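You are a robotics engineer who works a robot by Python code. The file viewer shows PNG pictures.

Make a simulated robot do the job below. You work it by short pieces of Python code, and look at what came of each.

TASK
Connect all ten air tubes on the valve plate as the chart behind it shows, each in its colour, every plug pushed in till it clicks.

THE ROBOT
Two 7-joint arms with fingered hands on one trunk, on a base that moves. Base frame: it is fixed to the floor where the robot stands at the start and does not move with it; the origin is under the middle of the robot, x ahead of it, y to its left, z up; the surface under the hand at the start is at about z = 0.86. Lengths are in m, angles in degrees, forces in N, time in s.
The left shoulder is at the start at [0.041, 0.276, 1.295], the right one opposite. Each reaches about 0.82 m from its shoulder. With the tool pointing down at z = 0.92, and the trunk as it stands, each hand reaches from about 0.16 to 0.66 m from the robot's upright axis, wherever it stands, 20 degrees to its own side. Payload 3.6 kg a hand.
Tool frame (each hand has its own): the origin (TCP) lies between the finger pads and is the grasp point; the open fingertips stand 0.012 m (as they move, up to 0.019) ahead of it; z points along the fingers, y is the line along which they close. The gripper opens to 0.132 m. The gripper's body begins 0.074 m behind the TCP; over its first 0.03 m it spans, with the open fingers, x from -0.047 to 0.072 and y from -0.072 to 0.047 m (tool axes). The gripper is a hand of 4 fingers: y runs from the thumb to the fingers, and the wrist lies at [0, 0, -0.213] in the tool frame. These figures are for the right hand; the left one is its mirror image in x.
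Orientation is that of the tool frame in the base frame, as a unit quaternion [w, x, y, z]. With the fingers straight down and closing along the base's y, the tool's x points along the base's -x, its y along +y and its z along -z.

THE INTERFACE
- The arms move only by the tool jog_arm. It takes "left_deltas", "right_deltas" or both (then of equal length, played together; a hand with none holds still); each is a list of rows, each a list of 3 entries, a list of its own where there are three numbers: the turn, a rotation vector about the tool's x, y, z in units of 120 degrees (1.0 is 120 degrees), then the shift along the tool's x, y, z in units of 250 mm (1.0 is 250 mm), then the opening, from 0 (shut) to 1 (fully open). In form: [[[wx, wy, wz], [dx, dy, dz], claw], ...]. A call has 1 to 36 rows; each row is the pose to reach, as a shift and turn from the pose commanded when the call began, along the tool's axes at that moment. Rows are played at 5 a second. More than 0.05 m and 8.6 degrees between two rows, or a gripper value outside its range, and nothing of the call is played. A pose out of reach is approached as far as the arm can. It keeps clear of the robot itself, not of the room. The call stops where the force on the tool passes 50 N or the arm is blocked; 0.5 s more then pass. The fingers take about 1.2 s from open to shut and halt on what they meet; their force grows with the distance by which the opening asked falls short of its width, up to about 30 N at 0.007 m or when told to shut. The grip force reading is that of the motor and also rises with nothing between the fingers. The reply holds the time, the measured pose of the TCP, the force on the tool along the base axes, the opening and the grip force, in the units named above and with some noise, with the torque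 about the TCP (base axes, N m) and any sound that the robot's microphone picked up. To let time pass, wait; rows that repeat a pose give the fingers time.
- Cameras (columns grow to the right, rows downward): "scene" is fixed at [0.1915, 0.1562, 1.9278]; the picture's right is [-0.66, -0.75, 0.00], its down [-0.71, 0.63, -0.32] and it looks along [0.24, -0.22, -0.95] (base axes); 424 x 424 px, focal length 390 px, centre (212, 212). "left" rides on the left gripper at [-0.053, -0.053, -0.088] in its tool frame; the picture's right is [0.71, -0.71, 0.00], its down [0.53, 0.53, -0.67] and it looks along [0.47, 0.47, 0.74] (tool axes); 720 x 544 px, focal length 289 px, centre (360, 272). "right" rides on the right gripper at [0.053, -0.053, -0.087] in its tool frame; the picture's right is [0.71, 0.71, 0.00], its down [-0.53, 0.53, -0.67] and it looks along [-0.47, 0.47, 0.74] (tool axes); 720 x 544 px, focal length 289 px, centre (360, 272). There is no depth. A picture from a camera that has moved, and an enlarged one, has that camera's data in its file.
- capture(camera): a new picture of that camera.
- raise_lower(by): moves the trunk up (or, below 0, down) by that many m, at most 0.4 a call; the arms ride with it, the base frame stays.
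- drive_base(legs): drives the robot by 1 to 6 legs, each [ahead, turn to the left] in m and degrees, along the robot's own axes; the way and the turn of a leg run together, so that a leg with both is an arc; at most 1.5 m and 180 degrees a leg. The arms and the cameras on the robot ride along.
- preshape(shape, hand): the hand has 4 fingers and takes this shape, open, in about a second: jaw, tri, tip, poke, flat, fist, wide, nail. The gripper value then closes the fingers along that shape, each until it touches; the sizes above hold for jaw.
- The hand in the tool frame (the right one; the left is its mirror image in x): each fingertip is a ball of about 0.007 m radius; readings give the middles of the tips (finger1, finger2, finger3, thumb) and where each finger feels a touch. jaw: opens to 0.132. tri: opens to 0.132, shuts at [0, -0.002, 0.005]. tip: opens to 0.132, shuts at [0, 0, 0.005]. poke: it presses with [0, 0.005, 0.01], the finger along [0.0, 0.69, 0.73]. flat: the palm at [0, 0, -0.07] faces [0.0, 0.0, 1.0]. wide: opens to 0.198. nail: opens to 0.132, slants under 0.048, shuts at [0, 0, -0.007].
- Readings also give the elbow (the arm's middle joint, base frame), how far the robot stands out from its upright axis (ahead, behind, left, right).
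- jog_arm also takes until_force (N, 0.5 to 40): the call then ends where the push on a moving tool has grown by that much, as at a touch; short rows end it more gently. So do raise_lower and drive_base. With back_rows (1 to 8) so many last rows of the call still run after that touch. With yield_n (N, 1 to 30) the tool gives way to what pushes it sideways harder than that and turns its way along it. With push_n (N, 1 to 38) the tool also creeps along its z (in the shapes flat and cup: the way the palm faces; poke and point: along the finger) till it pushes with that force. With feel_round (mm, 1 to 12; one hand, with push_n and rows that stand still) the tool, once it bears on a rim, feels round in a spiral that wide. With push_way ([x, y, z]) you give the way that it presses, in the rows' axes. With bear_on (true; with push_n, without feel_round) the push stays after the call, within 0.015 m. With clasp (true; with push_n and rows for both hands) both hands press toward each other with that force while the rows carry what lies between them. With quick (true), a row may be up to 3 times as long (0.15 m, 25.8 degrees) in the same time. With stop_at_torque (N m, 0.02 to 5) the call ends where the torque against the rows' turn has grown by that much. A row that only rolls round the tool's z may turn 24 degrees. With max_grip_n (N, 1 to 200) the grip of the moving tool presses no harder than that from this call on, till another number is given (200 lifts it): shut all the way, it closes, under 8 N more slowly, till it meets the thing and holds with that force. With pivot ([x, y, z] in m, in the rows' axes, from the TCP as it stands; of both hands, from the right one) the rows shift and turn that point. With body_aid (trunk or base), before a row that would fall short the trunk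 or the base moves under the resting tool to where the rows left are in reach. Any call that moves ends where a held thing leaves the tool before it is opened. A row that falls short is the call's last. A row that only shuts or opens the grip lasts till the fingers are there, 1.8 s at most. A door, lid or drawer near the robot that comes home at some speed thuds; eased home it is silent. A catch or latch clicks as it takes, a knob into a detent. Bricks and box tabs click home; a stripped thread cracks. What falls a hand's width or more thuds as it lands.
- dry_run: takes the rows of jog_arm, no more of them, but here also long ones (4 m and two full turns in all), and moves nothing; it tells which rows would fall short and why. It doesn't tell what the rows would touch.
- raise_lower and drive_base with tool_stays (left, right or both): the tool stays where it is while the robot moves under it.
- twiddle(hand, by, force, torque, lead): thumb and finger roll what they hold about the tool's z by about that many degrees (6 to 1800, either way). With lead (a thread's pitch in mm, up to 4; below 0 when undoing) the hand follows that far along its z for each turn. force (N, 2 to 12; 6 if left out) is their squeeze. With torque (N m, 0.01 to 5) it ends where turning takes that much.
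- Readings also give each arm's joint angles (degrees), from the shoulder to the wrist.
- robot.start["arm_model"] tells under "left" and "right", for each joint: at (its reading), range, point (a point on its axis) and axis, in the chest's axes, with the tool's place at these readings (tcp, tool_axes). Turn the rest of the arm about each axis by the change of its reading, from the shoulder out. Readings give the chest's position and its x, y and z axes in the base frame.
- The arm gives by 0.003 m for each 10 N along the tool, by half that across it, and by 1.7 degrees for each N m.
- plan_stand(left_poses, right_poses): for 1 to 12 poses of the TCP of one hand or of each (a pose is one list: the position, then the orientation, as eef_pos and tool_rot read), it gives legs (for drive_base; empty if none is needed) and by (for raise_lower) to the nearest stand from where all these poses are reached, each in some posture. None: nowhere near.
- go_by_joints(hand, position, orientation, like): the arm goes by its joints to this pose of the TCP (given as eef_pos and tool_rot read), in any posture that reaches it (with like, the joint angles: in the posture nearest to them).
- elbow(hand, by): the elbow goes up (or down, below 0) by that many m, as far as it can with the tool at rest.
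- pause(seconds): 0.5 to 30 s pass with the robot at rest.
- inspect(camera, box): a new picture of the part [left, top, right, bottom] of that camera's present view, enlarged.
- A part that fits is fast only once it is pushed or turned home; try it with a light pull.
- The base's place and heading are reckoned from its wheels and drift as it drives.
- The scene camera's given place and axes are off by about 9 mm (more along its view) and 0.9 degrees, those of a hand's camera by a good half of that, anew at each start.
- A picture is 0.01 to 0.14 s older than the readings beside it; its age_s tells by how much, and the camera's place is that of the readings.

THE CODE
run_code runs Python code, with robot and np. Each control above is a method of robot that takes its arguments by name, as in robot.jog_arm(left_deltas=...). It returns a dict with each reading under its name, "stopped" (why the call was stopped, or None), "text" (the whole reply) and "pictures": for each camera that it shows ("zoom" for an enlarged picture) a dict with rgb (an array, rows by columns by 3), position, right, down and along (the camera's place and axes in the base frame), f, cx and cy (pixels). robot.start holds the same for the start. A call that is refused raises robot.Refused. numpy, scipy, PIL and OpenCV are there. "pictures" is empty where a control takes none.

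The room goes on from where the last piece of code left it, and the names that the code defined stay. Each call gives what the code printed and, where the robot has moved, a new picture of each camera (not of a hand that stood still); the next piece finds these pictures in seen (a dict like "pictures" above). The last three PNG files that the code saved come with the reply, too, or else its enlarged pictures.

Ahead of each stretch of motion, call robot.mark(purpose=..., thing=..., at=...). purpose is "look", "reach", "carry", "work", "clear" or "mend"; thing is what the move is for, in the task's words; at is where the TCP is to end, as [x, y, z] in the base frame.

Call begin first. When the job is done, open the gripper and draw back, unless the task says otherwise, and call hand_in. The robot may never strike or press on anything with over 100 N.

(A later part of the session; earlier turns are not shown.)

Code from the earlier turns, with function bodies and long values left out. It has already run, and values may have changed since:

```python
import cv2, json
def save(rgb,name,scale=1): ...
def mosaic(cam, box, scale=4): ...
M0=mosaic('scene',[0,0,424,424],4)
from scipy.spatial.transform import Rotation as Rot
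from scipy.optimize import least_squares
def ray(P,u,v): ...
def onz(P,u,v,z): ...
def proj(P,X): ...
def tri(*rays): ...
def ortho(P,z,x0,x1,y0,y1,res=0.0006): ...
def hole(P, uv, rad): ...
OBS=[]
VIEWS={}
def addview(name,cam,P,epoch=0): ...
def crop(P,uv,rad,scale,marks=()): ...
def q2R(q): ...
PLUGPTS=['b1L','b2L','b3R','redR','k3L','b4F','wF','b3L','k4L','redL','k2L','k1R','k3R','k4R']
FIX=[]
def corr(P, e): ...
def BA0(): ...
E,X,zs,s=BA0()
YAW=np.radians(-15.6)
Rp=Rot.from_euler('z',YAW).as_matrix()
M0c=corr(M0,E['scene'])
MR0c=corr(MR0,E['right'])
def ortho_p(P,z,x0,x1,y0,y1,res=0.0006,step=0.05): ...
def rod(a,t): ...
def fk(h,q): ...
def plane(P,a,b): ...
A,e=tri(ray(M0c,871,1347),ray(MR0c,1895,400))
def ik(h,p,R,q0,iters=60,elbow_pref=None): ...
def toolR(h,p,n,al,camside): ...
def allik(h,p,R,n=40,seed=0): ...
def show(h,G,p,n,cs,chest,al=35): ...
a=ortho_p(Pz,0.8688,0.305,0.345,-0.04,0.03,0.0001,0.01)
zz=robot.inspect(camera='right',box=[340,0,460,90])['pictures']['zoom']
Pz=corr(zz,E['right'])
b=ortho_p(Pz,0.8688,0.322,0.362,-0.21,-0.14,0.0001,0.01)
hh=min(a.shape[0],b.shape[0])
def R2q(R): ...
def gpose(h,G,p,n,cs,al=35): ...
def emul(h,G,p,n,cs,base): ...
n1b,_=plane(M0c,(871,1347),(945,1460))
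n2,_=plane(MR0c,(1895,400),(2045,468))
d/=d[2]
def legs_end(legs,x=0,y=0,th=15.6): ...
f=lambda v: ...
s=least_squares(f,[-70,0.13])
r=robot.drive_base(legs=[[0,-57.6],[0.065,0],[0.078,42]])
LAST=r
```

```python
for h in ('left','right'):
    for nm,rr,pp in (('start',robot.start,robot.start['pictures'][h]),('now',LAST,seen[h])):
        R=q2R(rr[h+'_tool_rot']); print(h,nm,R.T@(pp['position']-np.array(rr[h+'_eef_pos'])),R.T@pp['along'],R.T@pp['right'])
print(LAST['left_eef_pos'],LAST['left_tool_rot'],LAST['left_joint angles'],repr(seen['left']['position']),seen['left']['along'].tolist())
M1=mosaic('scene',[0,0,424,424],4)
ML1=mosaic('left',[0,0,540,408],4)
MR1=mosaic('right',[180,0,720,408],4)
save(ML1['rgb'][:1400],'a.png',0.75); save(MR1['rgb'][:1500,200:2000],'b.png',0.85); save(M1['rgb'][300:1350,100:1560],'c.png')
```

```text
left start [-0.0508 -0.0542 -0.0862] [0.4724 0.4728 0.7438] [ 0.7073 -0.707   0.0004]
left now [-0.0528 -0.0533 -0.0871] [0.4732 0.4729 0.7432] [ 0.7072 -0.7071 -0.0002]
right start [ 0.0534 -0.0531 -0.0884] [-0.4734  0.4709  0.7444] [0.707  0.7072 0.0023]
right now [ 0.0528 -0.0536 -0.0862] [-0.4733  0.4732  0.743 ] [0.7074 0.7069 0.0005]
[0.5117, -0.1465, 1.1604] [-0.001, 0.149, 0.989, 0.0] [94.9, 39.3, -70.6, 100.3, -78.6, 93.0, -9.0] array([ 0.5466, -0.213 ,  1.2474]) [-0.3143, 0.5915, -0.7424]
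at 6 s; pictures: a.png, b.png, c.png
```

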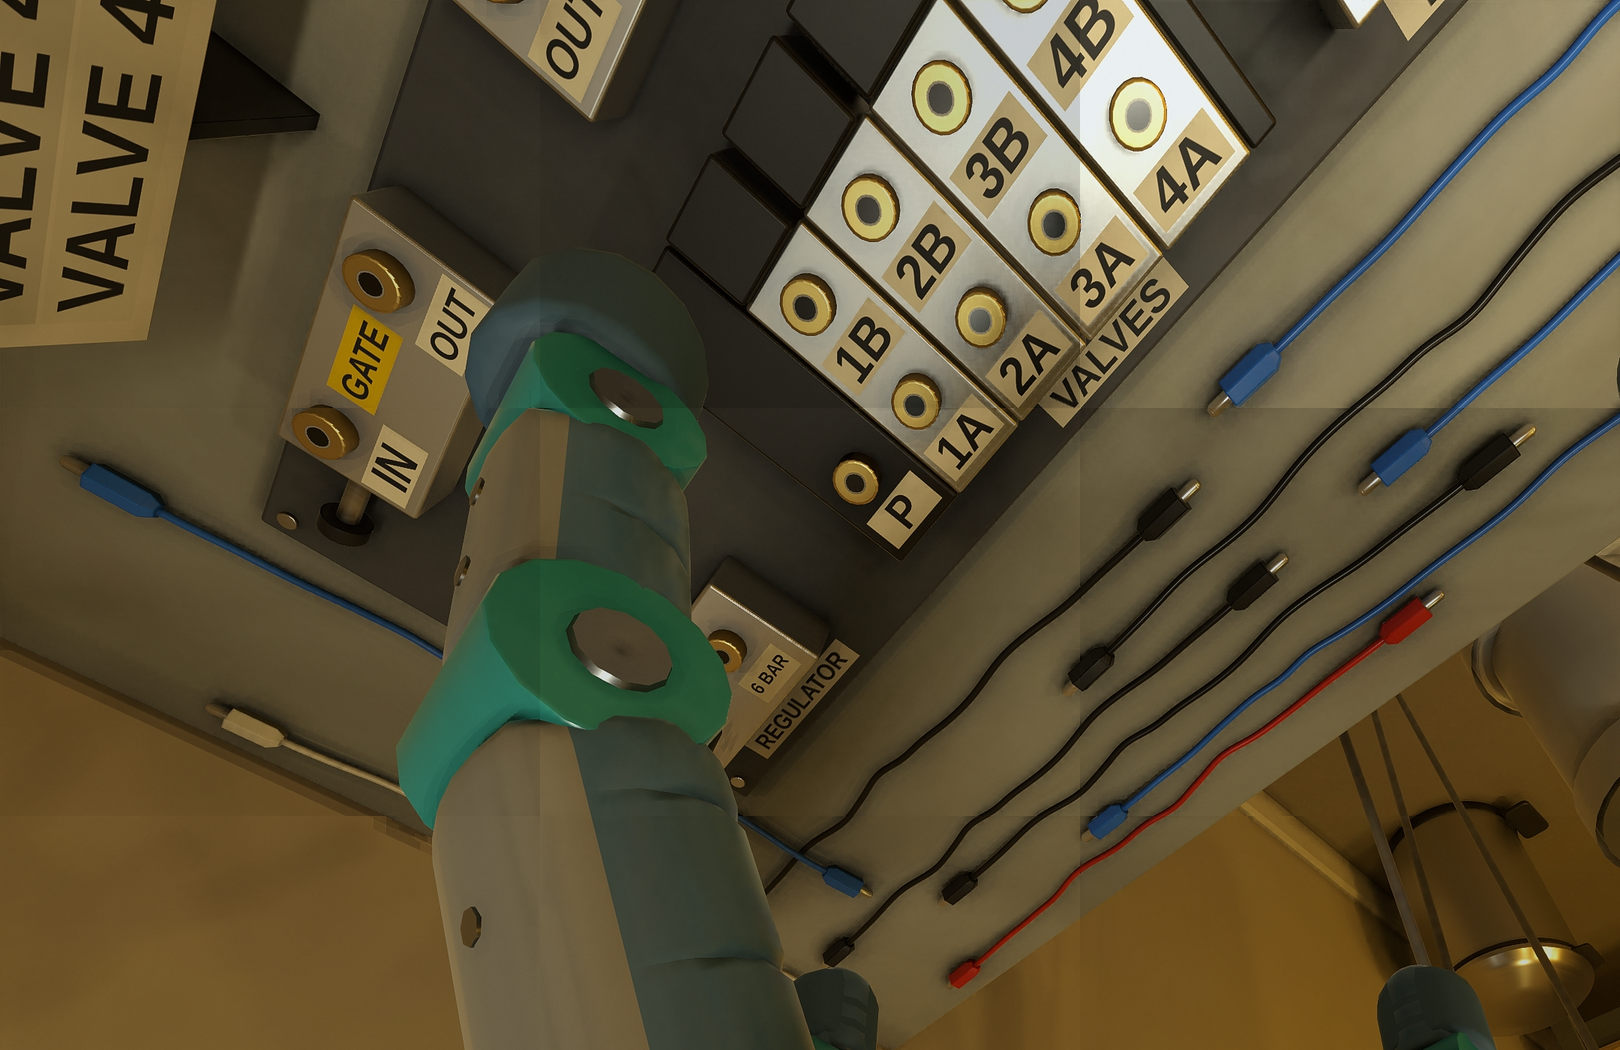

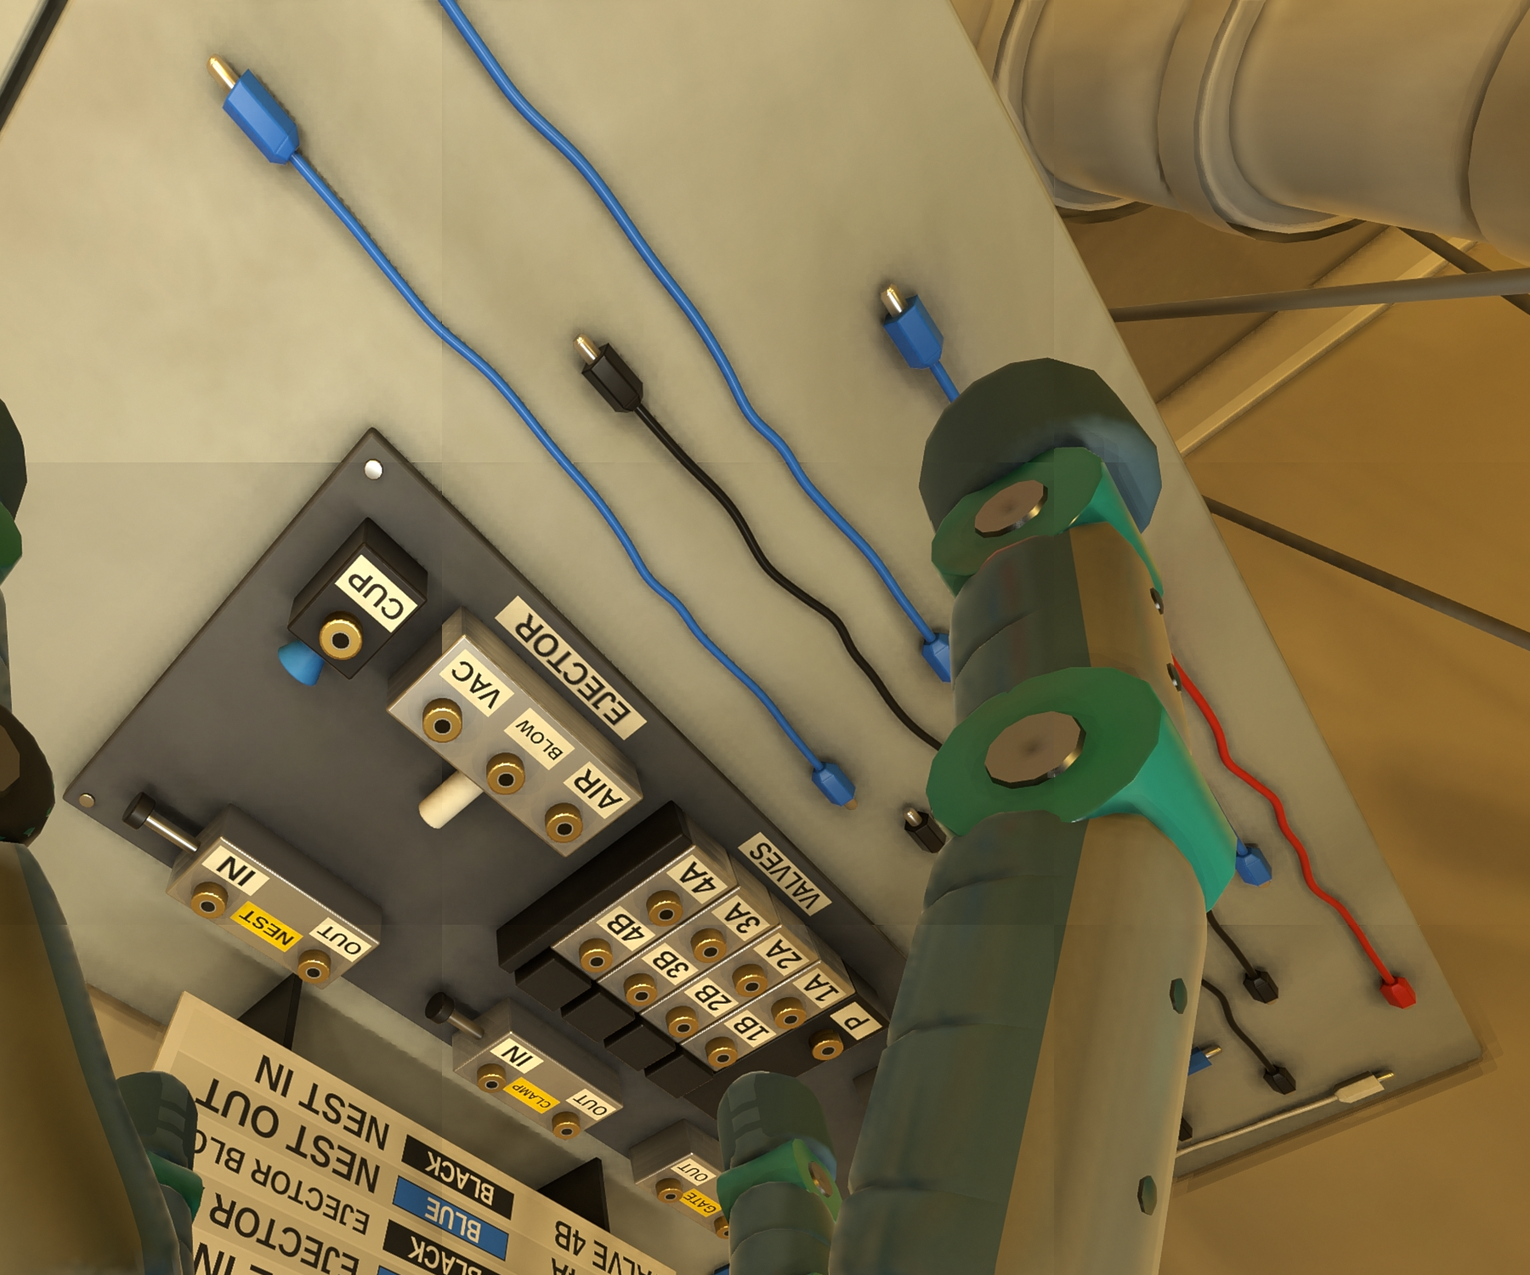

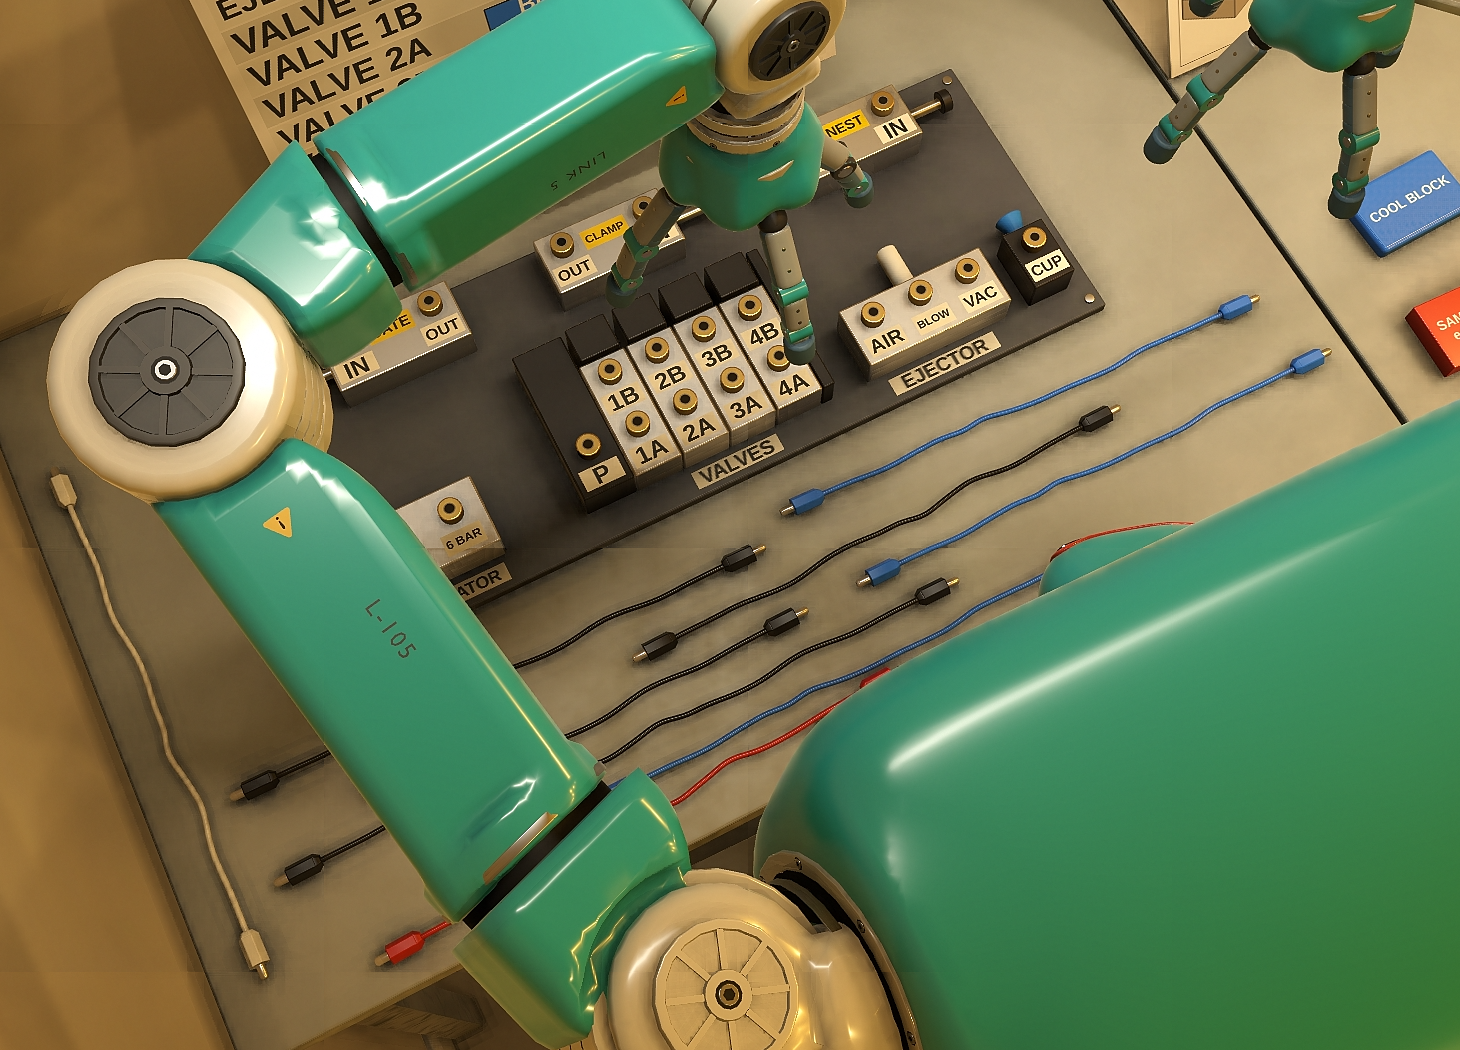

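```python
PORTS=['1A','2A','3A','4A','1B','2B','3B','4B','AIR','BLOW','VAC','CUP','P','REG','GIN','GOUT','COUT','CIN','NOUT','NIN']
addview('S1','scene',M1,1);addview('L1','left',ML1,1);addview('R1','right',MR1,1)
def addobs(view,P,d,radf,sig):
    for k,uv in d.items():
        c,a=hole(P,uv,radf if np.isscalar(radf) else radf[k])
        if np.linalg.norm(c-uv)>5: print('off',view,k,uv,c,a)
        OBS.append((view,k,c,sig))
addobs('L1',ML1,{k:np.array(v)/0.75 for k,v in {'1B':(805,306),'2B':(869,208),'3B':(940,97),'4A':(1138,115),'3A':(1054,224),'2A':(981,319),'1A':(915,404),'P':(855,482),'GOUT':(370,285),'GIN':(317,437)}.items()},20,0.7)
addobs('R1',MR1,{k:np.array(v)/0.85+[200,0] for k,v in {'CUP':(340,640),'VAC':(442,725),'BLOW':(506,778),'AIR':(564,828),'NIN':(208,906),'NOUT':(314,973),'4A':(666,913),'3A':(710,950),'2A':(751,986),'1A':(790,1020),'P':(828,1051),'4B':(597,961),'3B':(641,996),'2B':(683,1028),'1B':(722,1058),'CIN':(492,1084),'COUT':(567,1131)}.items()},12,0.6)
addobs('S1',M1,{k:np.array(v)+[100,300] for k,v in {'CUP':(1035,236),'P':(588,443),'REG':(450,508)}.items()},11,0.5)
for v,k,uv in [('L1','scrNL',np.array((738,782))/0.75),('L1','scrFL',np.array((287,521))/0.75),('S0','scrFL',np.array((345,690.))),('R1','scrNR',np.array((373,469))/0.85+[200,0]),('S1','scrNR',np.array((1189,598.))),('R0','scrNR',np.array((745,13.))),('R1','scrFR',np.array((87,800))/0.85+[200,0])]:
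    OBS.append((v,k,uv,1.2))
for k,uv in {'b1L':(1250,373),'b2L':(1400,458),'k4R':(1490,461),'k1R':(1164,512),'k3R':(1253,584),'k2L':(1092,667),'redR':(1406,621),'b3L':(1107,822),'k4L':(959,886),'k3L':(839,951),'redL':(965,973),'b4F':(119,490),'wF':(253,727)}.items():
    OBS.append(('L1',k,np.array(uv)/0.75,2.5))
for h,obs in (('left',{1:(622,293),2:(799,350),3:(859,192)}),('right',{0:(1344,203),1:(1159,150)})):
    R=q2R(LAST[h+'_tool_rot']); tips=np.array(LAST[h+'_eef_pos'])+np.array(LAST[h+'_fingertips'])@R.T
    for i,o in obs.items(): FIX.append(('S1',tips[i],np.array(o)+[100.,300],4.0))
ROWA=['1A','2A','3A','4A','AIR','BLOW','VAC','CUP','P','REG']
CAL=dict(E={c:E[c].copy() for c in E},X={n:X[n].copy() for n in X},ep={0:np.zeros(3)})
EPOCH=1
def se2(P,o):
    Rz=Rot.from_euler('z',o[2]).as_matrix(); Q=dict(P)
    Q['position']=Rz@P['position']+[o[0],o[1],0]
    for k in('right','down','along'): Q[k]=Rz@P[k]
    return Q
def BA(verbose=True):
    global E,X,Rp,YAW,ZP
    names=sorted({o[1] for o in OBS}); idx={n:i for i,n in enumerate(names)}
    for n in names:
        if n not in CAL['X']:
            o=[o for o in OBS if o[1]==n][0]; CAL['X'][n]=onz(corr(VIEWS[o[0]]['P'],E[VIEWS[o[0]]['cam']]),*o[2],0.873)
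    cams=['scene','right','left']; eps=sorted(e for e in CAL['ep'] if e!=EPOCH); ne=3*len(eps)
    x0=np.concatenate([CAL['E'][c] for c in cams]+[CAL['ep'][e] for e in eps]+[CAL['X'][n] for n in names])
    byv={}
    for v,n,uv,s in OBS: byv.setdefault(v,[]).append((idx[n],uv,s))
    byv={v:(np.array([a[0] for a in l]),np.array([a[1] for a in l]),np.array([a[2] for a in l])[:,None]) for v,l in byv.items()}
    ip=[idx[n] for n in PORTS]; ig=[idx[n] for n in PLUGPTS]; isc=[idx[n] for n in names if n.startswith('scr')]
    def unpack(x):
        return {c:x[6*i:6*i+6] for i,c in enumerate(cams)},{e:x[18+3*i:21+3*i] for i,e in enumerate(eps)},x[18+ne:].reshape(-1,3)
    def views(Ee,ep):
        PV={}
        for v,d in VIEWS.items():
            P=corr(d['P'],Ee[d['cam']])
            if d['cam']!='scene' and d['epoch'] in ep: P=se2(P,ep[d['epoch']])
            PV[v]=P
        return PV
    def res(x):
        Ee,ep,XX=unpack(x); PV=views(Ee,ep)
        r=[((proj(PV[v],XX[i])-uv)/s).ravel() for v,(i,uv,s) in byv.items()]
        for v,Xf,uv,s in FIX:
            e=VIEWS[v]['epoch']
            if e in ep: Xf=Rot.from_euler('z',ep[e][2]).apply(Xf)+[ep[e][0],ep[e][1],0]
            r.append((proj(PV[v],Xf)-uv)/s)
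        r+=[Ee['scene']/np.array([.015,.015,.012,.012,.012,.03]),Ee['right']/np.array([.003,.003,.005,.005,.005,.005]),Ee['left']/np.array([.003,.003,.005,.005,.005,.005])]
        r+=[ep[e]/0.03 for e in ep]
        r+=[(XX[ip,2]-XX[ip,2].mean())/0.0001,(XX[ig,2]-XX[ig,2].mean())/0.0005,(XX[isc,2]-XX[isc,2].mean())/0.0003]
        return np.concatenate(r)
    s=least_squares(res,x0,loss='soft_l1',x_scale=0.001,max_nfev=40)
    Ee,ep,XX=unpack(s.x); CAL['E']=Ee; CAL['ep'].update(ep); CAL['X']={n:XX[i] for n,i in idx.items()}
    E=Ee; X=CAL['X']
    pa=np.array([X[n][:2] for n in ROWA]); d=np.linalg.svd(pa-pa.mean(0))[2][0]; d*=np.sign(d[1]); YAW=np.arctan2(d[1],d[0])-np.pi/2
    Rp=Rot.from_euler('z',YAW).as_matrix(); ZP=XX[ip,2].mean()
    if verbose:
        PV=views(Ee,ep)
        print('cost',s.cost,'yaw',np.degrees(YAW),'zport',ZP,'zplug',XX[ig,2].mean(),'ep',ep)
        cov=np.linalg.inv(s.jac.T@s.jac); sd=np.sqrt(np.diag(cov))
        for i,c in enumerate(cams): print(c,(E[c][:3]*1000).round(2),np.degrees(E[c][3:]).round(2),'sd',(sd[6*i:6*i+3]*1000).round(2))
        print({v:round(float(np.sqrt(np.mean((proj(PV[v],XX[i])-uv)**2))),2) for v,(i,uv,s_) in byv.items()})
    return s
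s=BA()
for n in PORTS+PLUGPTS: print(n,Rp.T@X[n])
print('robot in plate frame',Rp.T@np.array([0.0938,-0.0933,0]),Rp.T@np.array(LAST['chest position']))
```

```text
cost 21.06411652244503 yaw -15.696708321292727 zport 0.9117523162764177 zplug 0.8684984133128851 ep {0: array([ 0.0002, -0.0001, -0.0023])}
scene [ 1.3   2.08 -1.05] [-0.16  0.86  1.02] sd [3.36 2.55 3.97]
right [-1.82  0.79 -9.29] [ 0.    0.38 -0.07] sd [1.85 1.91 1.95]
left [-7.96  0.03  1.89] [ 0.02 -0.09  0.17] sd [1.34 2.16 1.48]
{'S0': 0.53, 'R0': 0.66, 'L0': 0.96, 'L1': 0.69, 'R1': 0.2, 'S1': 0.2}
1A [0.5627 0.0629 0.9118]
2A [0.5626 0.0253 0.9118]
3A [ 0.5627 -0.0124  0.9117]
4A [ 0.5627 -0.0501  0.9117]
1B [0.6083 0.063  0.9118]
2B [0.6084 0.0253 0.9117]
3B [ 0.6083 -0.0124  0.9117]
4B [ 0.6083 -0.0501  0.9118]
AIR [ 0.5627 -0.1275  0.9117]
BLOW [ 0.5626 -0.1672  0.9117]
VAC [ 0.5627 -0.2068  0.9118]
CUP [ 0.5627 -0.2637  0.9118]
P [0.5627 0.1017 0.9118]
REG [0.5627 0.2079 0.9118]
GIN [0.7174 0.2239 0.9117]
GOUT [0.7174 0.1563 0.9117]
COUT [0.7173 0.0503 0.9118]
CIN [ 0.7174 -0.0171  0.9118]
NOUT [ 0.7173 -0.1531  0.9118]
NIN [ 0.7172 -0.2205  0.9118]
b1L [ 0.4686 -0.0241  0.8685]
b2L [ 0.3961 -0.0473  0.8685]
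b3R [ 0.3419 -0.1769  0.8685]
redR [ 0.3265 -0.0061  0.8685]
k3L [0.3888 0.3982 0.8684]
b4F [0.791  0.3437 0.8685]
wF [0.7202 0.452  0.8686]
b3L [0.3399 0.1875 0.8686]
k4L [0.3681 0.2921 0.8684]
redL [0.3114 0.3585 0.8685]
k2L [0.4196 0.118  0.8686]
k1R [0.4516 0.0378 0.8683]
k3R [0.3958 0.033  0.8684]
k4R [ 0.3672 -0.0724  0.8686]
robot in plate frame [ 0.1155 -0.0644  0.    ] [ 0.1199 -0.067   1.2722]
at 6 s; pictures: none, as the robot has not moved
```

```python
from scipy.spatial.transform import Slerp
from scipy.interpolate import CubicSpline, PchipInterpolator
MOUNT={'left':np.array([-0.0528,-0.0530,-0.0873]),'right':np.array([0.0530,-0.0530,-0.0873])}
def camaxes(h):
    sx=1 if h=='right' else -1
    al=np.array([-sx*0.4728,0.4728,0.7436]); al/=np.linalg.norm(al); rt=np.array([1,sx,0])/np.sqrt(2)
    return np.stack([rt,np.cross(al,rt),al],1)
def pose_from(P,h):
    A=np.stack([P['right'],P['down'],P['along']],1); U,_,Vt=np.linalg.svd(A); R=U@Vt@camaxes(h).T
    return np.array(P['position'])-R@MOUNT[h],R
def pose(h):
    return pose_from(robot.capture(camera=h)['pictures'][h],h)
def W(v): return Rp@np.array(v,float)
def PL(v): return np.array(v,float)@Rp
def chest(r=None):
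    r=r or LAST; A=np.array(r['chest axes']); U,_,Vt=np.linalg.svd(A); return np.array(r['chest position']),(U@Vt)
c0,A_=chest()
for h in ('left','right'):
    p,R=pose(h); print(h,p,LAST[h+'_eef_pos'],R2q(R))
    pp,RR,pts,axs=fk(h,np.radians(LAST[h+'_joint angles'])); print(c0+A_@pp,c0+A_.T@pp)
```

```text
left [ 0.5115 -0.1467  1.1602] [0.5117, -0.1465, 1.1604] [np.float64(-0.0012439097243705129), np.float64(0.14897397847927546), np.float64(0.9888403238306588), np.float64(0.00014279751963003673)]
[0.4677 0.0945 1.1654] [ 0.5104 -0.1459  1.1617]
right [ 0.3638 -0.4178  1.1884] [0.3637, -0.4172, 1.1895] [np.float64(-0.0005149924748151268), np.float64(0.1488220347937486), np.float64(0.9888632778724111), np.float64(0.0010744384718863267)]
[ 0.498  -0.2134  1.1935] [ 0.3629 -0.4178  1.19  ]
at 6 s; pictures: none, as the robot has not moved
```

```python
def chest(r=None):
    r=r or LAST; A=np.array(r['chest axes']).T; U,_,Vt=np.linalg.svd(A); return np.array(r['chest position']),(U@Vt)
CH=chest()
def toC(p,R): return CH[1].T@(p-CH[0]),CH[1].T@R
def fkP(h,q):
    p,R,pts,axs=fk(h,q); return PL(CH[0]+CH[1]@p),Rp.T@CH[1]@R,PL(CH[0]+pts@CH[1].T)
def ikP(h,p,R,q0):
    q,e,pts=ik(h,*toC(W(p),Rp@R),q0); return q,e,PL(CH[0]+pts@CH[1].T)
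def allikP(h,p,R,n=60):
    return [(q,PL(CH[0]+pts@CH[1].T)) for q,pts in allik(h,*toC(W(p),Rp@R),n=n)]
M1c=corr(M1,E['scene']); MR1c=corr(MR1,E['right'])
ZPLUG=0.8685
print('k2R',PL(onz(M1c,1198,718,ZPLUG)),PL(onz(MR1c,612/0.85+200,377/0.85,ZPLUG)))
G=np.array([0.428,-0.243,ZPLUG])
tcp,R=gpose('left',G+[0,0.05,0.08],[0,-1,0],[0,0,1],'-s')
sol=[s for s in allikP('left',tcp,R) if s[0][5]<0]; sol.sort(key=lambda a:a[1][3][2])
for q,pts in sol[::2]: print(np.degrees(q).round(0),pts[3].round(2))
tcp2,R2=gpose('left',G,[0,-1,0],[0,0,1],'-s')
sol2=[s for s in allikP('left',tcp2,R2) if s[0][5]<0]; sol2.sort(key=lambda a:a[1][3][2]); print()
for q,pts in sol2[::2]: print(np.degrees(q).round(0),pts[3].round(2))
print('right hand',PL(pose('right')[0]))
```

```text
k2R [ 0.4283 -0.2479  0.8685] [ 0.4282 -0.2468  0.8685]
[  9. -11. -32. 106.  37. -82.  -2.] [0.21 0.14 0.98]
[ 15.  -2. -39. 106.  43. -74.   7.] [0.25 0.18 0.98]
[ 16.  -1. -39. 106.  44. -73.   8.] [0.25 0.18 0.98]
[ 19.   2. -42. 106.  46. -70.  12.] [0.27 0.2  0.98]
[  1. -23. -25. 105.  28. -90. -14.] [0.17 0.08 0.99]
[  1. -23. -25. 105.  28. -90. -14.] [0.17 0.08 0.99]
[ 31.  14. -55. 107.  52. -56.  26.] [0.33 0.24 1.02]
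[ 36.  17. -60. 107.  53. -51.  30.] [0.35 0.25 1.03]
[ 38.  18. -62. 107.  53. -48.  33.] [0.36 0.26 1.05]
[ 45.  22. -69. 107.  53. -42.  40.] [0.39 0.27 1.07]
[  84.   22. -108.  107.   -3.  -15.  131.] [0.48 0.22 1.25]
[  94.   18. -119.  107.  -34.  -20.  172.] [0.48 0.18 1.29]

[ 12. -10. -40.  86.  40. -62.  -6.] [0.23 0.14 0.98]
[ 15.  -7. -43.  86.  43. -60.  -2.] [0.24 0.15 0.98]
[  7. -17. -33.  86.  35. -68. -13.] [0.2  0.11 0.98]
[ 19.  -4. -47.  86.  46. -56.   3.] [0.26 0.17 0.98]
[  3. -23. -27.  85.  30. -72. -21.] [0.18 0.08 0.99]
[  3. -23. -27.  85.  30. -72. -21.] [0.18 0.08 0.99]
[ 27.   3. -57.  87.  51. -47.  13.] [0.3  0.19 1.  ]
[ 34.   7. -65.  87.  53. -40.  21.] [0.34 0.21 1.02]
[ 35.   8. -67.  87.  53. -39.  22.] [0.34 0.21 1.02]
[ 47.  12. -80.  87.  54. -27.  37.] [0.39 0.21 1.07]
[  76.    8. -112.   87.  -22.  -12.  147.] [0.46 0.16 1.19]
[  82.    6. -118.   87.  -39.  -15.  172.] [0.46 0.14 1.21]
right hand [ 0.4633 -0.3038  1.1884]
at 6 s; pictures: none, as the robot has not moved
```

```python
q0=np.radians(LAST['left_joint angles'])
for dG in ([0,0.05,0.08],[0,0.08,0.11]):
    tcp,R=gpose('left',G+dG,[0,-1,0],[0,0,1],'-s')
    q1,e,pts=ikP('left',tcp,R,np.radians([42,21,-66,107,53,-44,37])); print(np.degrees(q1).round(0),e,pts[3])
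    for u in np.linspace(0,1,11):
        p,RR,pts=fkP('left',q0+(q1-q0)*u)
        ext=np.array([p+RR@v for v in ([0.08,0,0.01],[-0.08,0,0.01],[0,0.08,0.01],[0,-0.08,0.01],[-0.07,-0.07,-0.087])])
        print(round(u,1),p.round(2),RR[:,2].round(2),'wrist',pts[5].round(2),'elbow',pts[3].round(2),'ext',ext.min(0).round(2),ext.max(0).round(2))
```

```text
[ 42.  20. -66. 107.  53. -44.  37.] 2.7677919692667195e-07 [0.3789 0.2649 1.0614]
0.0 [ 0.53 -0.    1.16] [-0.  0. -1.] wrist [ 0.53 -0.    1.37] elbow [0.46 0.28 1.35] ext [ 0.45 -0.08  1.15] [0.61 0.08 1.25]
0.1 [ 0.47 -0.06  1.14] [-0.29 -0.26 -0.92] wrist [ 0.53 -0.    1.34] elbow [0.47 0.28 1.32] ext [ 0.39 -0.14  1.11] [0.57 0.01 1.22]
0.2 [ 0.42 -0.11  1.15] [-0.5  -0.5  -0.71] wrist [ 0.53 -0.01  1.3 ] elbow [0.47 0.28 1.29] ext [ 0.36 -0.19  1.1 ] [ 0.55 -0.05  1.2 ]
0.3 [ 0.4  -0.16  1.18] [-0.59 -0.69 -0.42] wrist [ 0.53 -0.01  1.27] elbow [0.47 0.28 1.26] ext [ 0.34 -0.22  1.11] [ 0.53 -0.11  1.24]
0.4 [ 0.41 -0.19  1.21] [-0.53 -0.84 -0.13] wrist [ 0.52 -0.01  1.24] elbow [0.47 0.28 1.23] ext [ 0.33 -0.24  1.13] [ 0.52 -0.15  1.29]
0.5 [ 0.44 -0.21  1.22] [-0.34 -0.94  0.07] wrist [ 0.51 -0.01  1.21] elbow [0.46 0.27 1.2 ] ext [ 0.36 -0.25  1.13] [ 0.51 -0.15  1.3 ]
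0.6 [ 0.47 -0.22  1.21] [-0.1  -0.99  0.14] wrist [ 0.5  -0.01  1.18] elbow [0.45 0.27 1.17] ext [ 0.41 -0.25  1.1 ] [ 0.53 -0.15  1.27]
0.7 [ 0.5  -0.23  1.16] [ 0.11 -0.99  0.05] wrist [ 0.48 -0.01  1.15] elbow [0.43 0.27 1.14] ext [ 0.43 -0.24  1.06] [ 0.58 -0.15  1.23]
0.8 [ 0.51 -0.22  1.1 ] [ 0.22 -0.96 -0.14] wrist [ 0.46 -0.02  1.13] elbow [0.42 0.27 1.11] ext [ 0.43 -0.25  1.02] [ 0.59 -0.14  1.17]
0.9 [ 0.49 -0.21  1.02] [ 0.18 -0.91 -0.38] wrist [ 0.45 -0.02  1.11] elbow [0.4  0.27 1.09] ext [ 0.38 -0.24  0.95] [ 0.56 -0.13  1.09]
1.0 [ 0.43 -0.19  0.97] [ 0.   -0.82 -0.57] wrist [ 0.43 -0.02  1.09] elbow [0.38 0.26 1.06] ext [ 0.33 -0.23  0.91] [ 0.48 -0.12  1.02]
[ 43.  26. -63. 115.  56. -47.  39.] 1.9205149528407693e-07 [0.3831 0.2936 1.0748]
0.0 [ 0.53 -0.    1.16] [-0.  0. -1.] wrist [ 0.53 -0.    1.37] elbow [0.46 0.28 1.35] ext [ 0.45 -0.08  1.15] [0.61 0.08 1.25]
0.1 [ 0.47 -0.06  1.14] [-0.28 -0.27 -0.92] wrist [ 0.53 -0.    1.34] elbow [0.47 0.28 1.32] ext [ 0.39 -0.14  1.11] [0.57 0.02 1.22]
0.2 [ 0.42 -0.11  1.16] [-0.5  -0.51 -0.7 ] wrist [ 0.53 -0.    1.31] elbow [0.47 0.28 1.3 ] ext [ 0.35 -0.18  1.1 ] [ 0.54 -0.05  1.2 ]
0.3 [ 0.4  -0.15  1.19] [-0.59 -0.7  -0.4 ] wrist [ 0.52 -0.    1.28] elbow [0.47 0.28 1.27] ext [ 0.34 -0.21  1.12] [ 0.53 -0.1   1.26]
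0.4 [ 0.4  -0.18  1.22] [-0.52 -0.85 -0.11] wrist [0.51 0.   1.25] elbow [0.46 0.29 1.24] ext [ 0.33 -0.23  1.14] [ 0.51 -0.14  1.3 ]
0.5 [ 0.43 -0.2   1.24] [-0.33 -0.94  0.09] wrist [0.5  0.   1.22] elbow [0.46 0.29 1.21] ext [ 0.36 -0.23  1.15] [ 0.5  -0.14  1.32]
0.6 [ 0.47 -0.21  1.23] [-0.09 -0.98  0.15] wrist [0.49 0.   1.2 ] elbow [0.45 0.29 1.18] ext [ 0.41 -0.23  1.12] [ 0.53 -0.14  1.29]
0.7 [ 0.5  -0.21  1.19] [ 0.12 -0.99  0.06] wrist [0.48 0.01 1.17] elbow [0.44 0.29 1.15] ext [ 0.43 -0.23  1.09] [ 0.57 -0.13  1.26]
0.8 [ 0.51 -0.2   1.12] [ 0.23 -0.96 -0.14] wrist [0.46 0.01 1.15] elbow [0.42 0.29 1.12] ext [ 0.42 -0.23  1.04] [ 0.59 -0.12  1.2 ]
0.9 [ 0.48 -0.18  1.05] [ 0.18 -0.91 -0.38] wrist [0.44 0.01 1.13] elbow [0.4  0.29 1.1 ] ext [ 0.38 -0.22  0.98] [ 0.56 -0.11  1.12]
1.0 [ 0.43 -0.16  1.  ] [ 0.   -0.82 -0.57] wrist [0.43 0.01 1.12] elbow [0.38 0.29 1.07] ext [ 0.33 -0.2   0.94] [ 0.48 -0.09  1.05]
at 6 s; pictures: none, as the robot has not moved
```

```python
qr0=np.radians(LAST['right_joint angles'])
tcpR,RR_=gpose('right',[0.42,-0.37,1.05],[0,1,0],[0,0,1],'+s')
sol=[s for s in allikP('right',tcpR,RR_) if s[0][5]<0]; sol.sort(key=lambda a:a[1][3][2])
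for q,pts in sol[::2]: print(np.degrees(q).round(0),pts[3].round(2))
def trace(h,q0,q1):
    for u in np.linspace(0,1,11):
        p,RR,pts=fkP(h,q0+(q1-q0)*u); sx=1 if h=='right' else -1
        ext=np.array([p+RR@v for v in ([0.08,0,0.01],[-0.08,0,0.01],[0,0.08,0.01],[0,-0.08,0.01],[sx*0.07,-0.07,-0.087])])
        print(round(u,1),p.round(2),RR[:,2].round(2),'wrist',pts[5].round(2),'elbow',pts[3].round(2),'ext',ext.min(0).round(2),ext.max(0).round(2))
qr1,e,pts=ikP('right',tcpR,RR_,np.radians([20,70,-30,115,80,-80,0])); print(np.degrees(qr1),e)
trace('right',qr0,qr1)
```

```text
[   7.   30.   23.  119.   98. -115.  -10.] [ 0.19 -0.51  1.01]
[   7.   30.   23.  119.   98. -115.  -10.] [ 0.19 -0.51  1.01]
[   4.   37.   18.  119.  102. -107.  -11.] [ 0.18 -0.54  1.03]
[   2.   42.   15.  119.  105. -101.  -13.] [ 0.17 -0.57  1.05]
[  1.  50.  10. 119. 109. -93. -15.] [ 0.16 -0.59  1.08]
[ -1.  58.   6. 118. 113. -85. -18.] [ 0.15 -0.62  1.11]
[ -1.  61.   4. 118. 115. -81. -20.] [ 0.15 -0.63  1.13]
[ -1.  76.  -6. 119. 126. -68. -28.] [ 0.15 -0.65  1.19]
[  6.  89. -22. 119. 138. -57. -39.] [ 0.17 -0.66  1.26]
[ -0.9259  73.5448  -4.5551 118.4824 123.8558 -70.0763 -26.325 ] 3.6433396767949737e-07
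0.0 [ 0.46 -0.3   1.19] [ 0.  0. -1.] wrist [ 0.46 -0.3   1.4 ] elbow [ 0.35 -0.57  1.38] ext [ 0.38 -0.38  1.18] [ 0.54 -0.22  1.28]
0.1 [ 0.41 -0.23  1.2 ] [-0.27  0.43 -0.86] wrist [ 0.47 -0.32  1.38] elbow [ 0.35 -0.58  1.35] ext [ 0.34 -0.35  1.15] [ 0.49 -0.16  1.25]
0.2 [ 0.4  -0.18  1.25] [-0.38  0.78 -0.51] wrist [ 0.48 -0.34  1.36] elbow [ 0.34 -0.59  1.31] ext [ 0.32 -0.31  1.18] [ 0.47 -0.13  1.32]
0.3 [ 0.43 -0.16  1.32] [-0.26  0.96 -0.09] wrist [ 0.48 -0.36  1.34] elbow [ 0.33 -0.6   1.29] ext [ 0.35 -0.27  1.24] [ 0.51 -0.13  1.4 ]
0.4 [ 0.5  -0.18  1.36] [0.05 0.98 0.21] wrist [ 0.49 -0.39  1.31] elbow [ 0.31 -0.61  1.26] ext [ 0.42 -0.25  1.27] [ 0.58 -0.15  1.44]
0.5 [ 0.57 -0.23  1.35] [0.42 0.86 0.28] wrist [ 0.48 -0.41  1.29] elbow [ 0.29 -0.62  1.24] ext [ 0.48 -0.25  1.27] [ 0.65 -0.19  1.43]
0.6 [ 0.63 -0.29  1.29] [0.7  0.71 0.12] wrist [ 0.48 -0.44  1.27] elbow [ 0.27 -0.63  1.22] ext [ 0.51 -0.33  1.22] [ 0.69 -0.23  1.37]
0.7 [ 0.64 -0.34  1.2 ] [ 0.78  0.6  -0.19] wrist [ 0.47 -0.47  1.24] elbow [ 0.24 -0.64  1.2 ] ext [ 0.51 -0.39  1.13] [ 0.69 -0.27  1.28]
0.8 [ 0.59 -0.36  1.12] [ 0.64  0.6  -0.49] wrist [ 0.46 -0.49  1.22] elbow [ 0.21 -0.64  1.19] ext [ 0.46 -0.42  1.05] [ 0.64 -0.29  1.18]
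0.9 [ 0.51 -0.37  1.07] [ 0.34  0.69 -0.64] wrist [ 0.44 -0.52  1.2 ] elbow [ 0.18 -0.65  1.18] ext [ 0.39 -0.42  1.01] [ 0.57 -0.31  1.11]
1.0 [ 0.42 -0.37  1.07] [ 0.    0.82 -0.57] wrist [ 0.42 -0.54  1.19] elbow [ 0.15 -0.65  1.18] ext [ 0.32 -0.44  1.01] [ 0.48 -0.33  1.12]
at 6 s; pictures: none, as the robot has not moved
```

```python
def brief(r,h):
    global LAST
    LAST=r
    print('t',r['time_s'],'stopped:',r['stopped'])
    for hh in ([h] if h!='both' else ['left','right']):
        print(hh,'tcp',PL(r[hh+'_eef_pos']),'F',PL(r[hh+'_wrist_force']).round(1),'w',r[hh+'_width'],'grip',r[hh+'_gripper_force'],'q',r[hh+'_joint angles'],'elbow',PL(r[hh+'_elbow']).round(3))
    known=('time_s','left_','right_','trunk travel','robot x','stands out','chest ')
    for l in r['text'].split('\n'):
        if not l.startswith(known) or 'touch' in l or 'mean' in l: print('  >',l)
def gbj(h,p,R,like=None):
    kw=dict(hand=h,position=[float(v) for v in W(p)],orientation=[float(v) for v in R2q(Rp@R)])
    if like is not None: kw['like']=[float(v) for v in like]
    r=robot.go_by_joints(**kw); brief(r,h); return r
def mark(purpose,thing,p): robot.mark(purpose=purpose,thing=thing,at=[round(float(v),4) for v in W(p)])
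mark('reach','black tube for VALVE 4B - NEST IN',tcpR)
r=gbj('right',tcpR,RR_,[-1,65,0,118,118,-77,-22])
if r['stopped'] is None:
    G=np.array([0.4283,-0.2435,ZPLUG])
    tcp,R=gpose('left',G+[0,0.06,0.09],[0,-1,0],[0,0,1],'-s')
    mark('reach','black tube for VALVE 4B - NEST IN',tcp)
    r=gbj('left',tcp,R,[42,22,-65,110,54,-45,38])
```

```text
t 11.7 stopped: None
right tcp [ 0.4206 -0.3688  1.0665] F [-0.3 -0.2  0.4] w 0.1319 grip 0.1 q [-1.7, 65.7, 1.5, 118.5, 118.4, -77.4, -22.2] elbow [ 0.148 -0.635  1.149]
t 16.0 stopped: None
left tcp [ 0.4288 -0.1842  0.9743] F [-1.5  0.1  0.4] w 0.1321 grip 0.1 q [42.1, 21.7, -64.8, 109.9, 53.5, -46.4, 38.0] elbow [0.379 0.272 1.062]
at 16 s; pictures: scene, right, left
```

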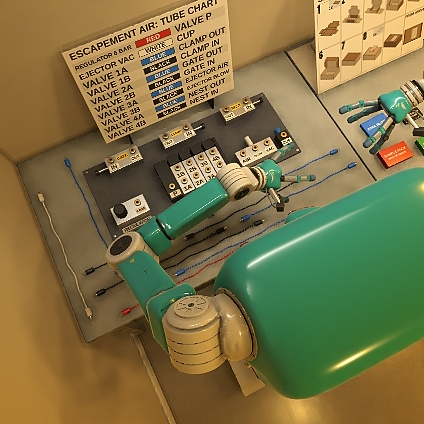

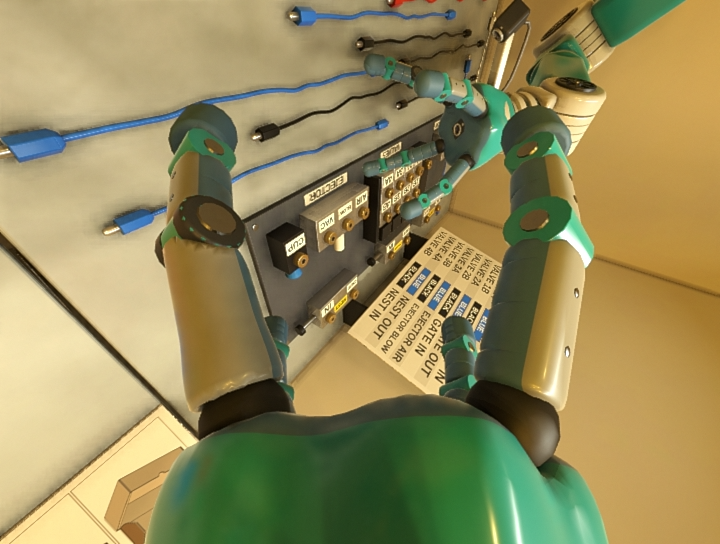

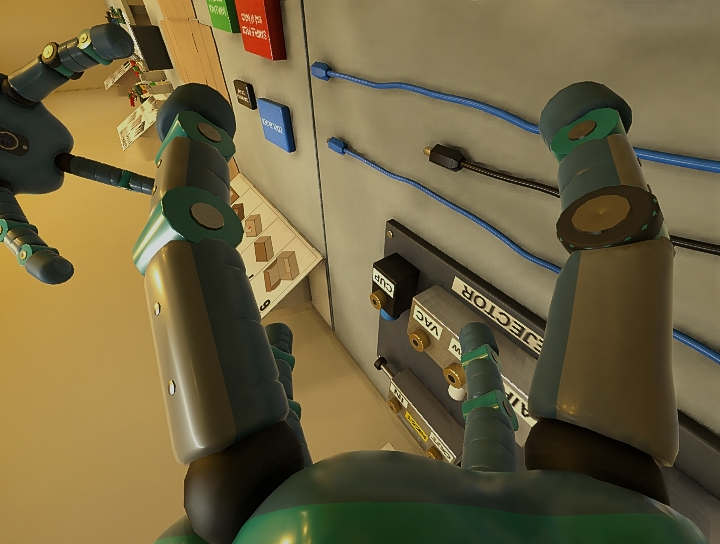

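```python
def zoomat(cam,uv,scale=6):
    S={'scene':(424,424)}.get(cam,(720,544)); w,h=S[0]/scale,S[1]/scale
    l=float(np.clip(uv[0]-w/2,0,S[0]-w)); t=float(np.clip(uv[1]-h/2,0,S[1]-h))
    return robot.inspect(camera=cam,box=[l,t,l+w,t+h])['pictures']['zoom']
def cur(cam): return robot.capture(camera=cam)['pictures'][cam]
def cc(P,cam): return corr(P,E[cam])
PEND=[]
def portshots(cam,names,tag):
    P0=cur(cam); Pc=cc(P0,cam); tiles=[]
    H,Wd=P0['rgb'].shape[:2]
    for n in names:
        if (X[n]-Pc['position'])@Pc['along']<0.03: continue
        uv=proj(Pc,X[n])
        if not(4<uv[0]<Wd-4 and 4<uv[1]<H-4): continue
        dep=(X[n]-Pc['position'])@Pc['along']
        sc=6 if dep>0.13 else 3
        Z=zoomat(cam,uv,sc); Zc=cc(Z,cam); u=proj(Zc,X[n]); rad=int(0.0075/dep*Z['f'])+2
        try: c,a=hole(Z,u,rad)
        except Exception as e: continue
        vn=tag+'_'+cam+'_'+n
        PEND.append((vn,cam,{k:v for k,v in Z.items() if k!='rgb'},n,c))
        im=crop(Z,u,int(rad*1.8),1); k=200/im.shape[0]; im=cv2.resize(im,(200,200),interpolation=cv2.INTER_CUBIC)
        x0,y0=int(u[0]-int(rad*1.8)),int(u[1]-int(rad*1.8))
        cv2.drawMarker(im,(int((u[0]-x0)*k),int((u[1]-y0)*k)),(255,0,0),cv2.MARKER_CROSS,12,1)
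        cv2.drawMarker(im,(int((c[0]-x0)*k),int((c[1]-y0)*k)),(0,255,0),cv2.MARKER_TILTED_CROSS,12,1)
        cv2.putText(im,'%d %s %.1fmm'%(len(PEND)-1,n,np.linalg.norm(c-u)/Z['f']*dep*1000),(2,14),0,0.5,(255,255,255),1)
        tiles.append(im)
    return tiles
def sheet(tiles,n=7):
    if not tiles: return np.zeros((10,10,3),np.uint8)
    while len(tiles)%n: tiles=tiles+[np.zeros_like(tiles[0])]
    return np.vstack([np.hstack(tiles[i:i+n]) for i in range(0,len(tiles),n)])
def accept(ids,sig=1.0):
    for i in ids:
        vn,cam,P,n,c=PEND[i]
        tag=vn.rsplit('_',1)[0]
        if tag not in VIEWS:
            Q=dict(P); k=1157.4/P['f']; Q['f']=1157.4; Q['cx']=0.;Q['cy']=0.; VIEWS[tag]=dict(cam=cam,epoch=EPOCH,P=Q)
        OBS.append((tag,n,(c-[P['cx'],P['cy']])*1157.4/P['f'],sig))
t=portshots('left',['CUP','VAC','BLOW','NIN'],'v2')+portshots('right',['CUP','VAC','BLOW','AIR','NIN','NOUT','4A','4B','3A','3B','2A','1A','P','GOUT'],'v2')
save(sheet(t),'a.png')
Z=robot.inspect(camera='right',box=[340,0,640,230])['pictures']['zoom']; save(Z['rgb'],'b.png',1.5)
```

```text
at 16 s; pictures: a.png, b.png
```

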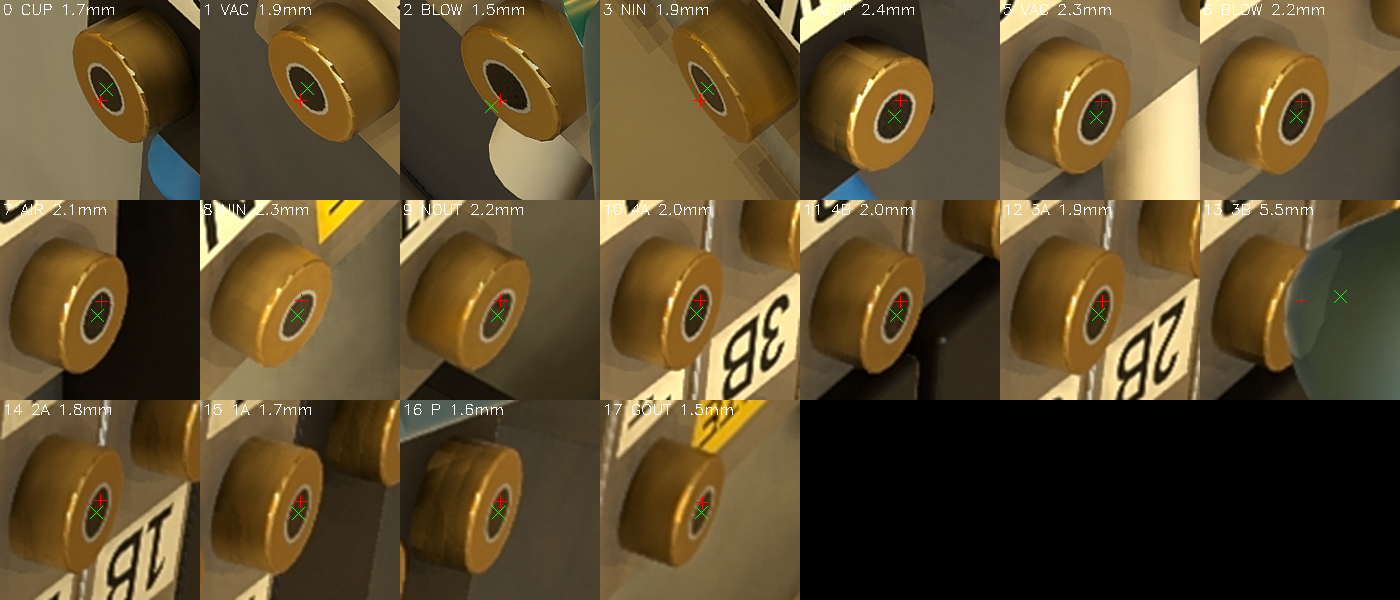

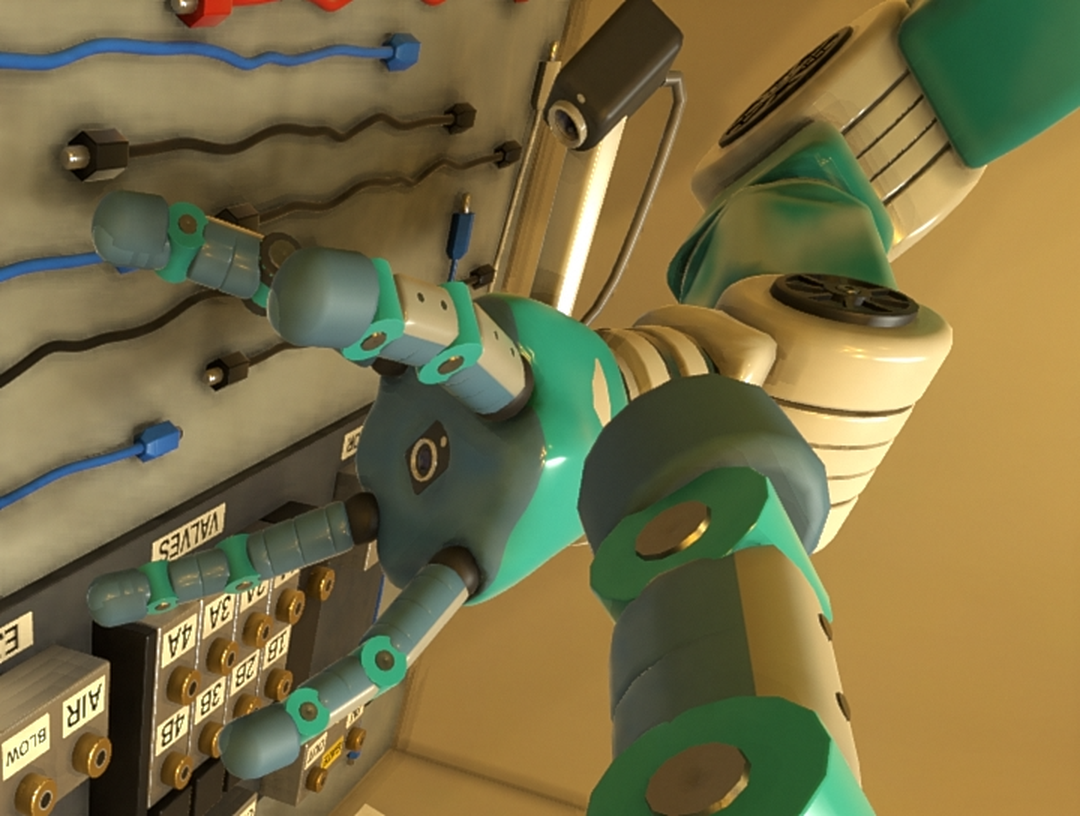

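```python
accept([0,1,3,4,5,6,7,8,9,10,11,12,14,15,16,17],0.6)
s=BA()
for n in ['1A','4B','NIN','GIN','CUP','k1R']: print(n,PL(X[n]))
ZPLUG=np.mean([X[n][2] for n in PLUGPTS])
def plugview(cam,c,half=0.035,scale=4,res=0.0001,z=None):
    z=ZPLUG if z is None else z
    P0=cc(cur(cam),cam); uv=proj(P0,W([c[0],c[1],z])); Z=cc(zoomat(cam,uv,scale),cam)
    return ortho_p(Z,z,c[0]-half,c[0]+half,c[1]-half,c[1]+half,res,0.01)[:int(2*half/res)-1,:int(2*half/res)-1]
save(np.hstack([plugview('left',[0.428,-0.247],0.025),plugview('right',[0.428,-0.247],0.025,6),plugview('scene',[0.428,-0.247],0.025,6)]),'a.png')
```

```text
cost 25.212527168770286 yaw -15.671388700497662 zport 0.9096011482268302 zplug 0.865949687563302 ep {0: array([-0.0008,  0.0011, -0.0017])}
scene [ 1.3   4.28 -7.56] [-0.1   0.83  1.  ] sd [2.25 2.13 1.79]
right [ -3.41  -0.7  -11.35] [-0.05  0.37 -0.09] sd [0.58 0.47 0.46]
left [-8.64  0.35  0.89] [ 0.11 -0.07  0.16] sd [0.48 0.43 0.26]
{'S0': 0.53, 'R0': 0.67, 'L0': 1.06, 'L1': 0.72, 'R1': 0.22, 'S1': 0.23, 'v2_left': 0.23, 'v2_right': 0.15}
1A [0.5635 0.0634 0.9096]
4B [ 0.6095 -0.0506  0.9096]
NIN [ 0.7195 -0.2223  0.9096]
GIN [0.7196 0.2256 0.9096]
CUP [ 0.5635 -0.266   0.9096]
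k1R [0.4516 0.038  0.8657]
at 16 s; pictures: a.png
```

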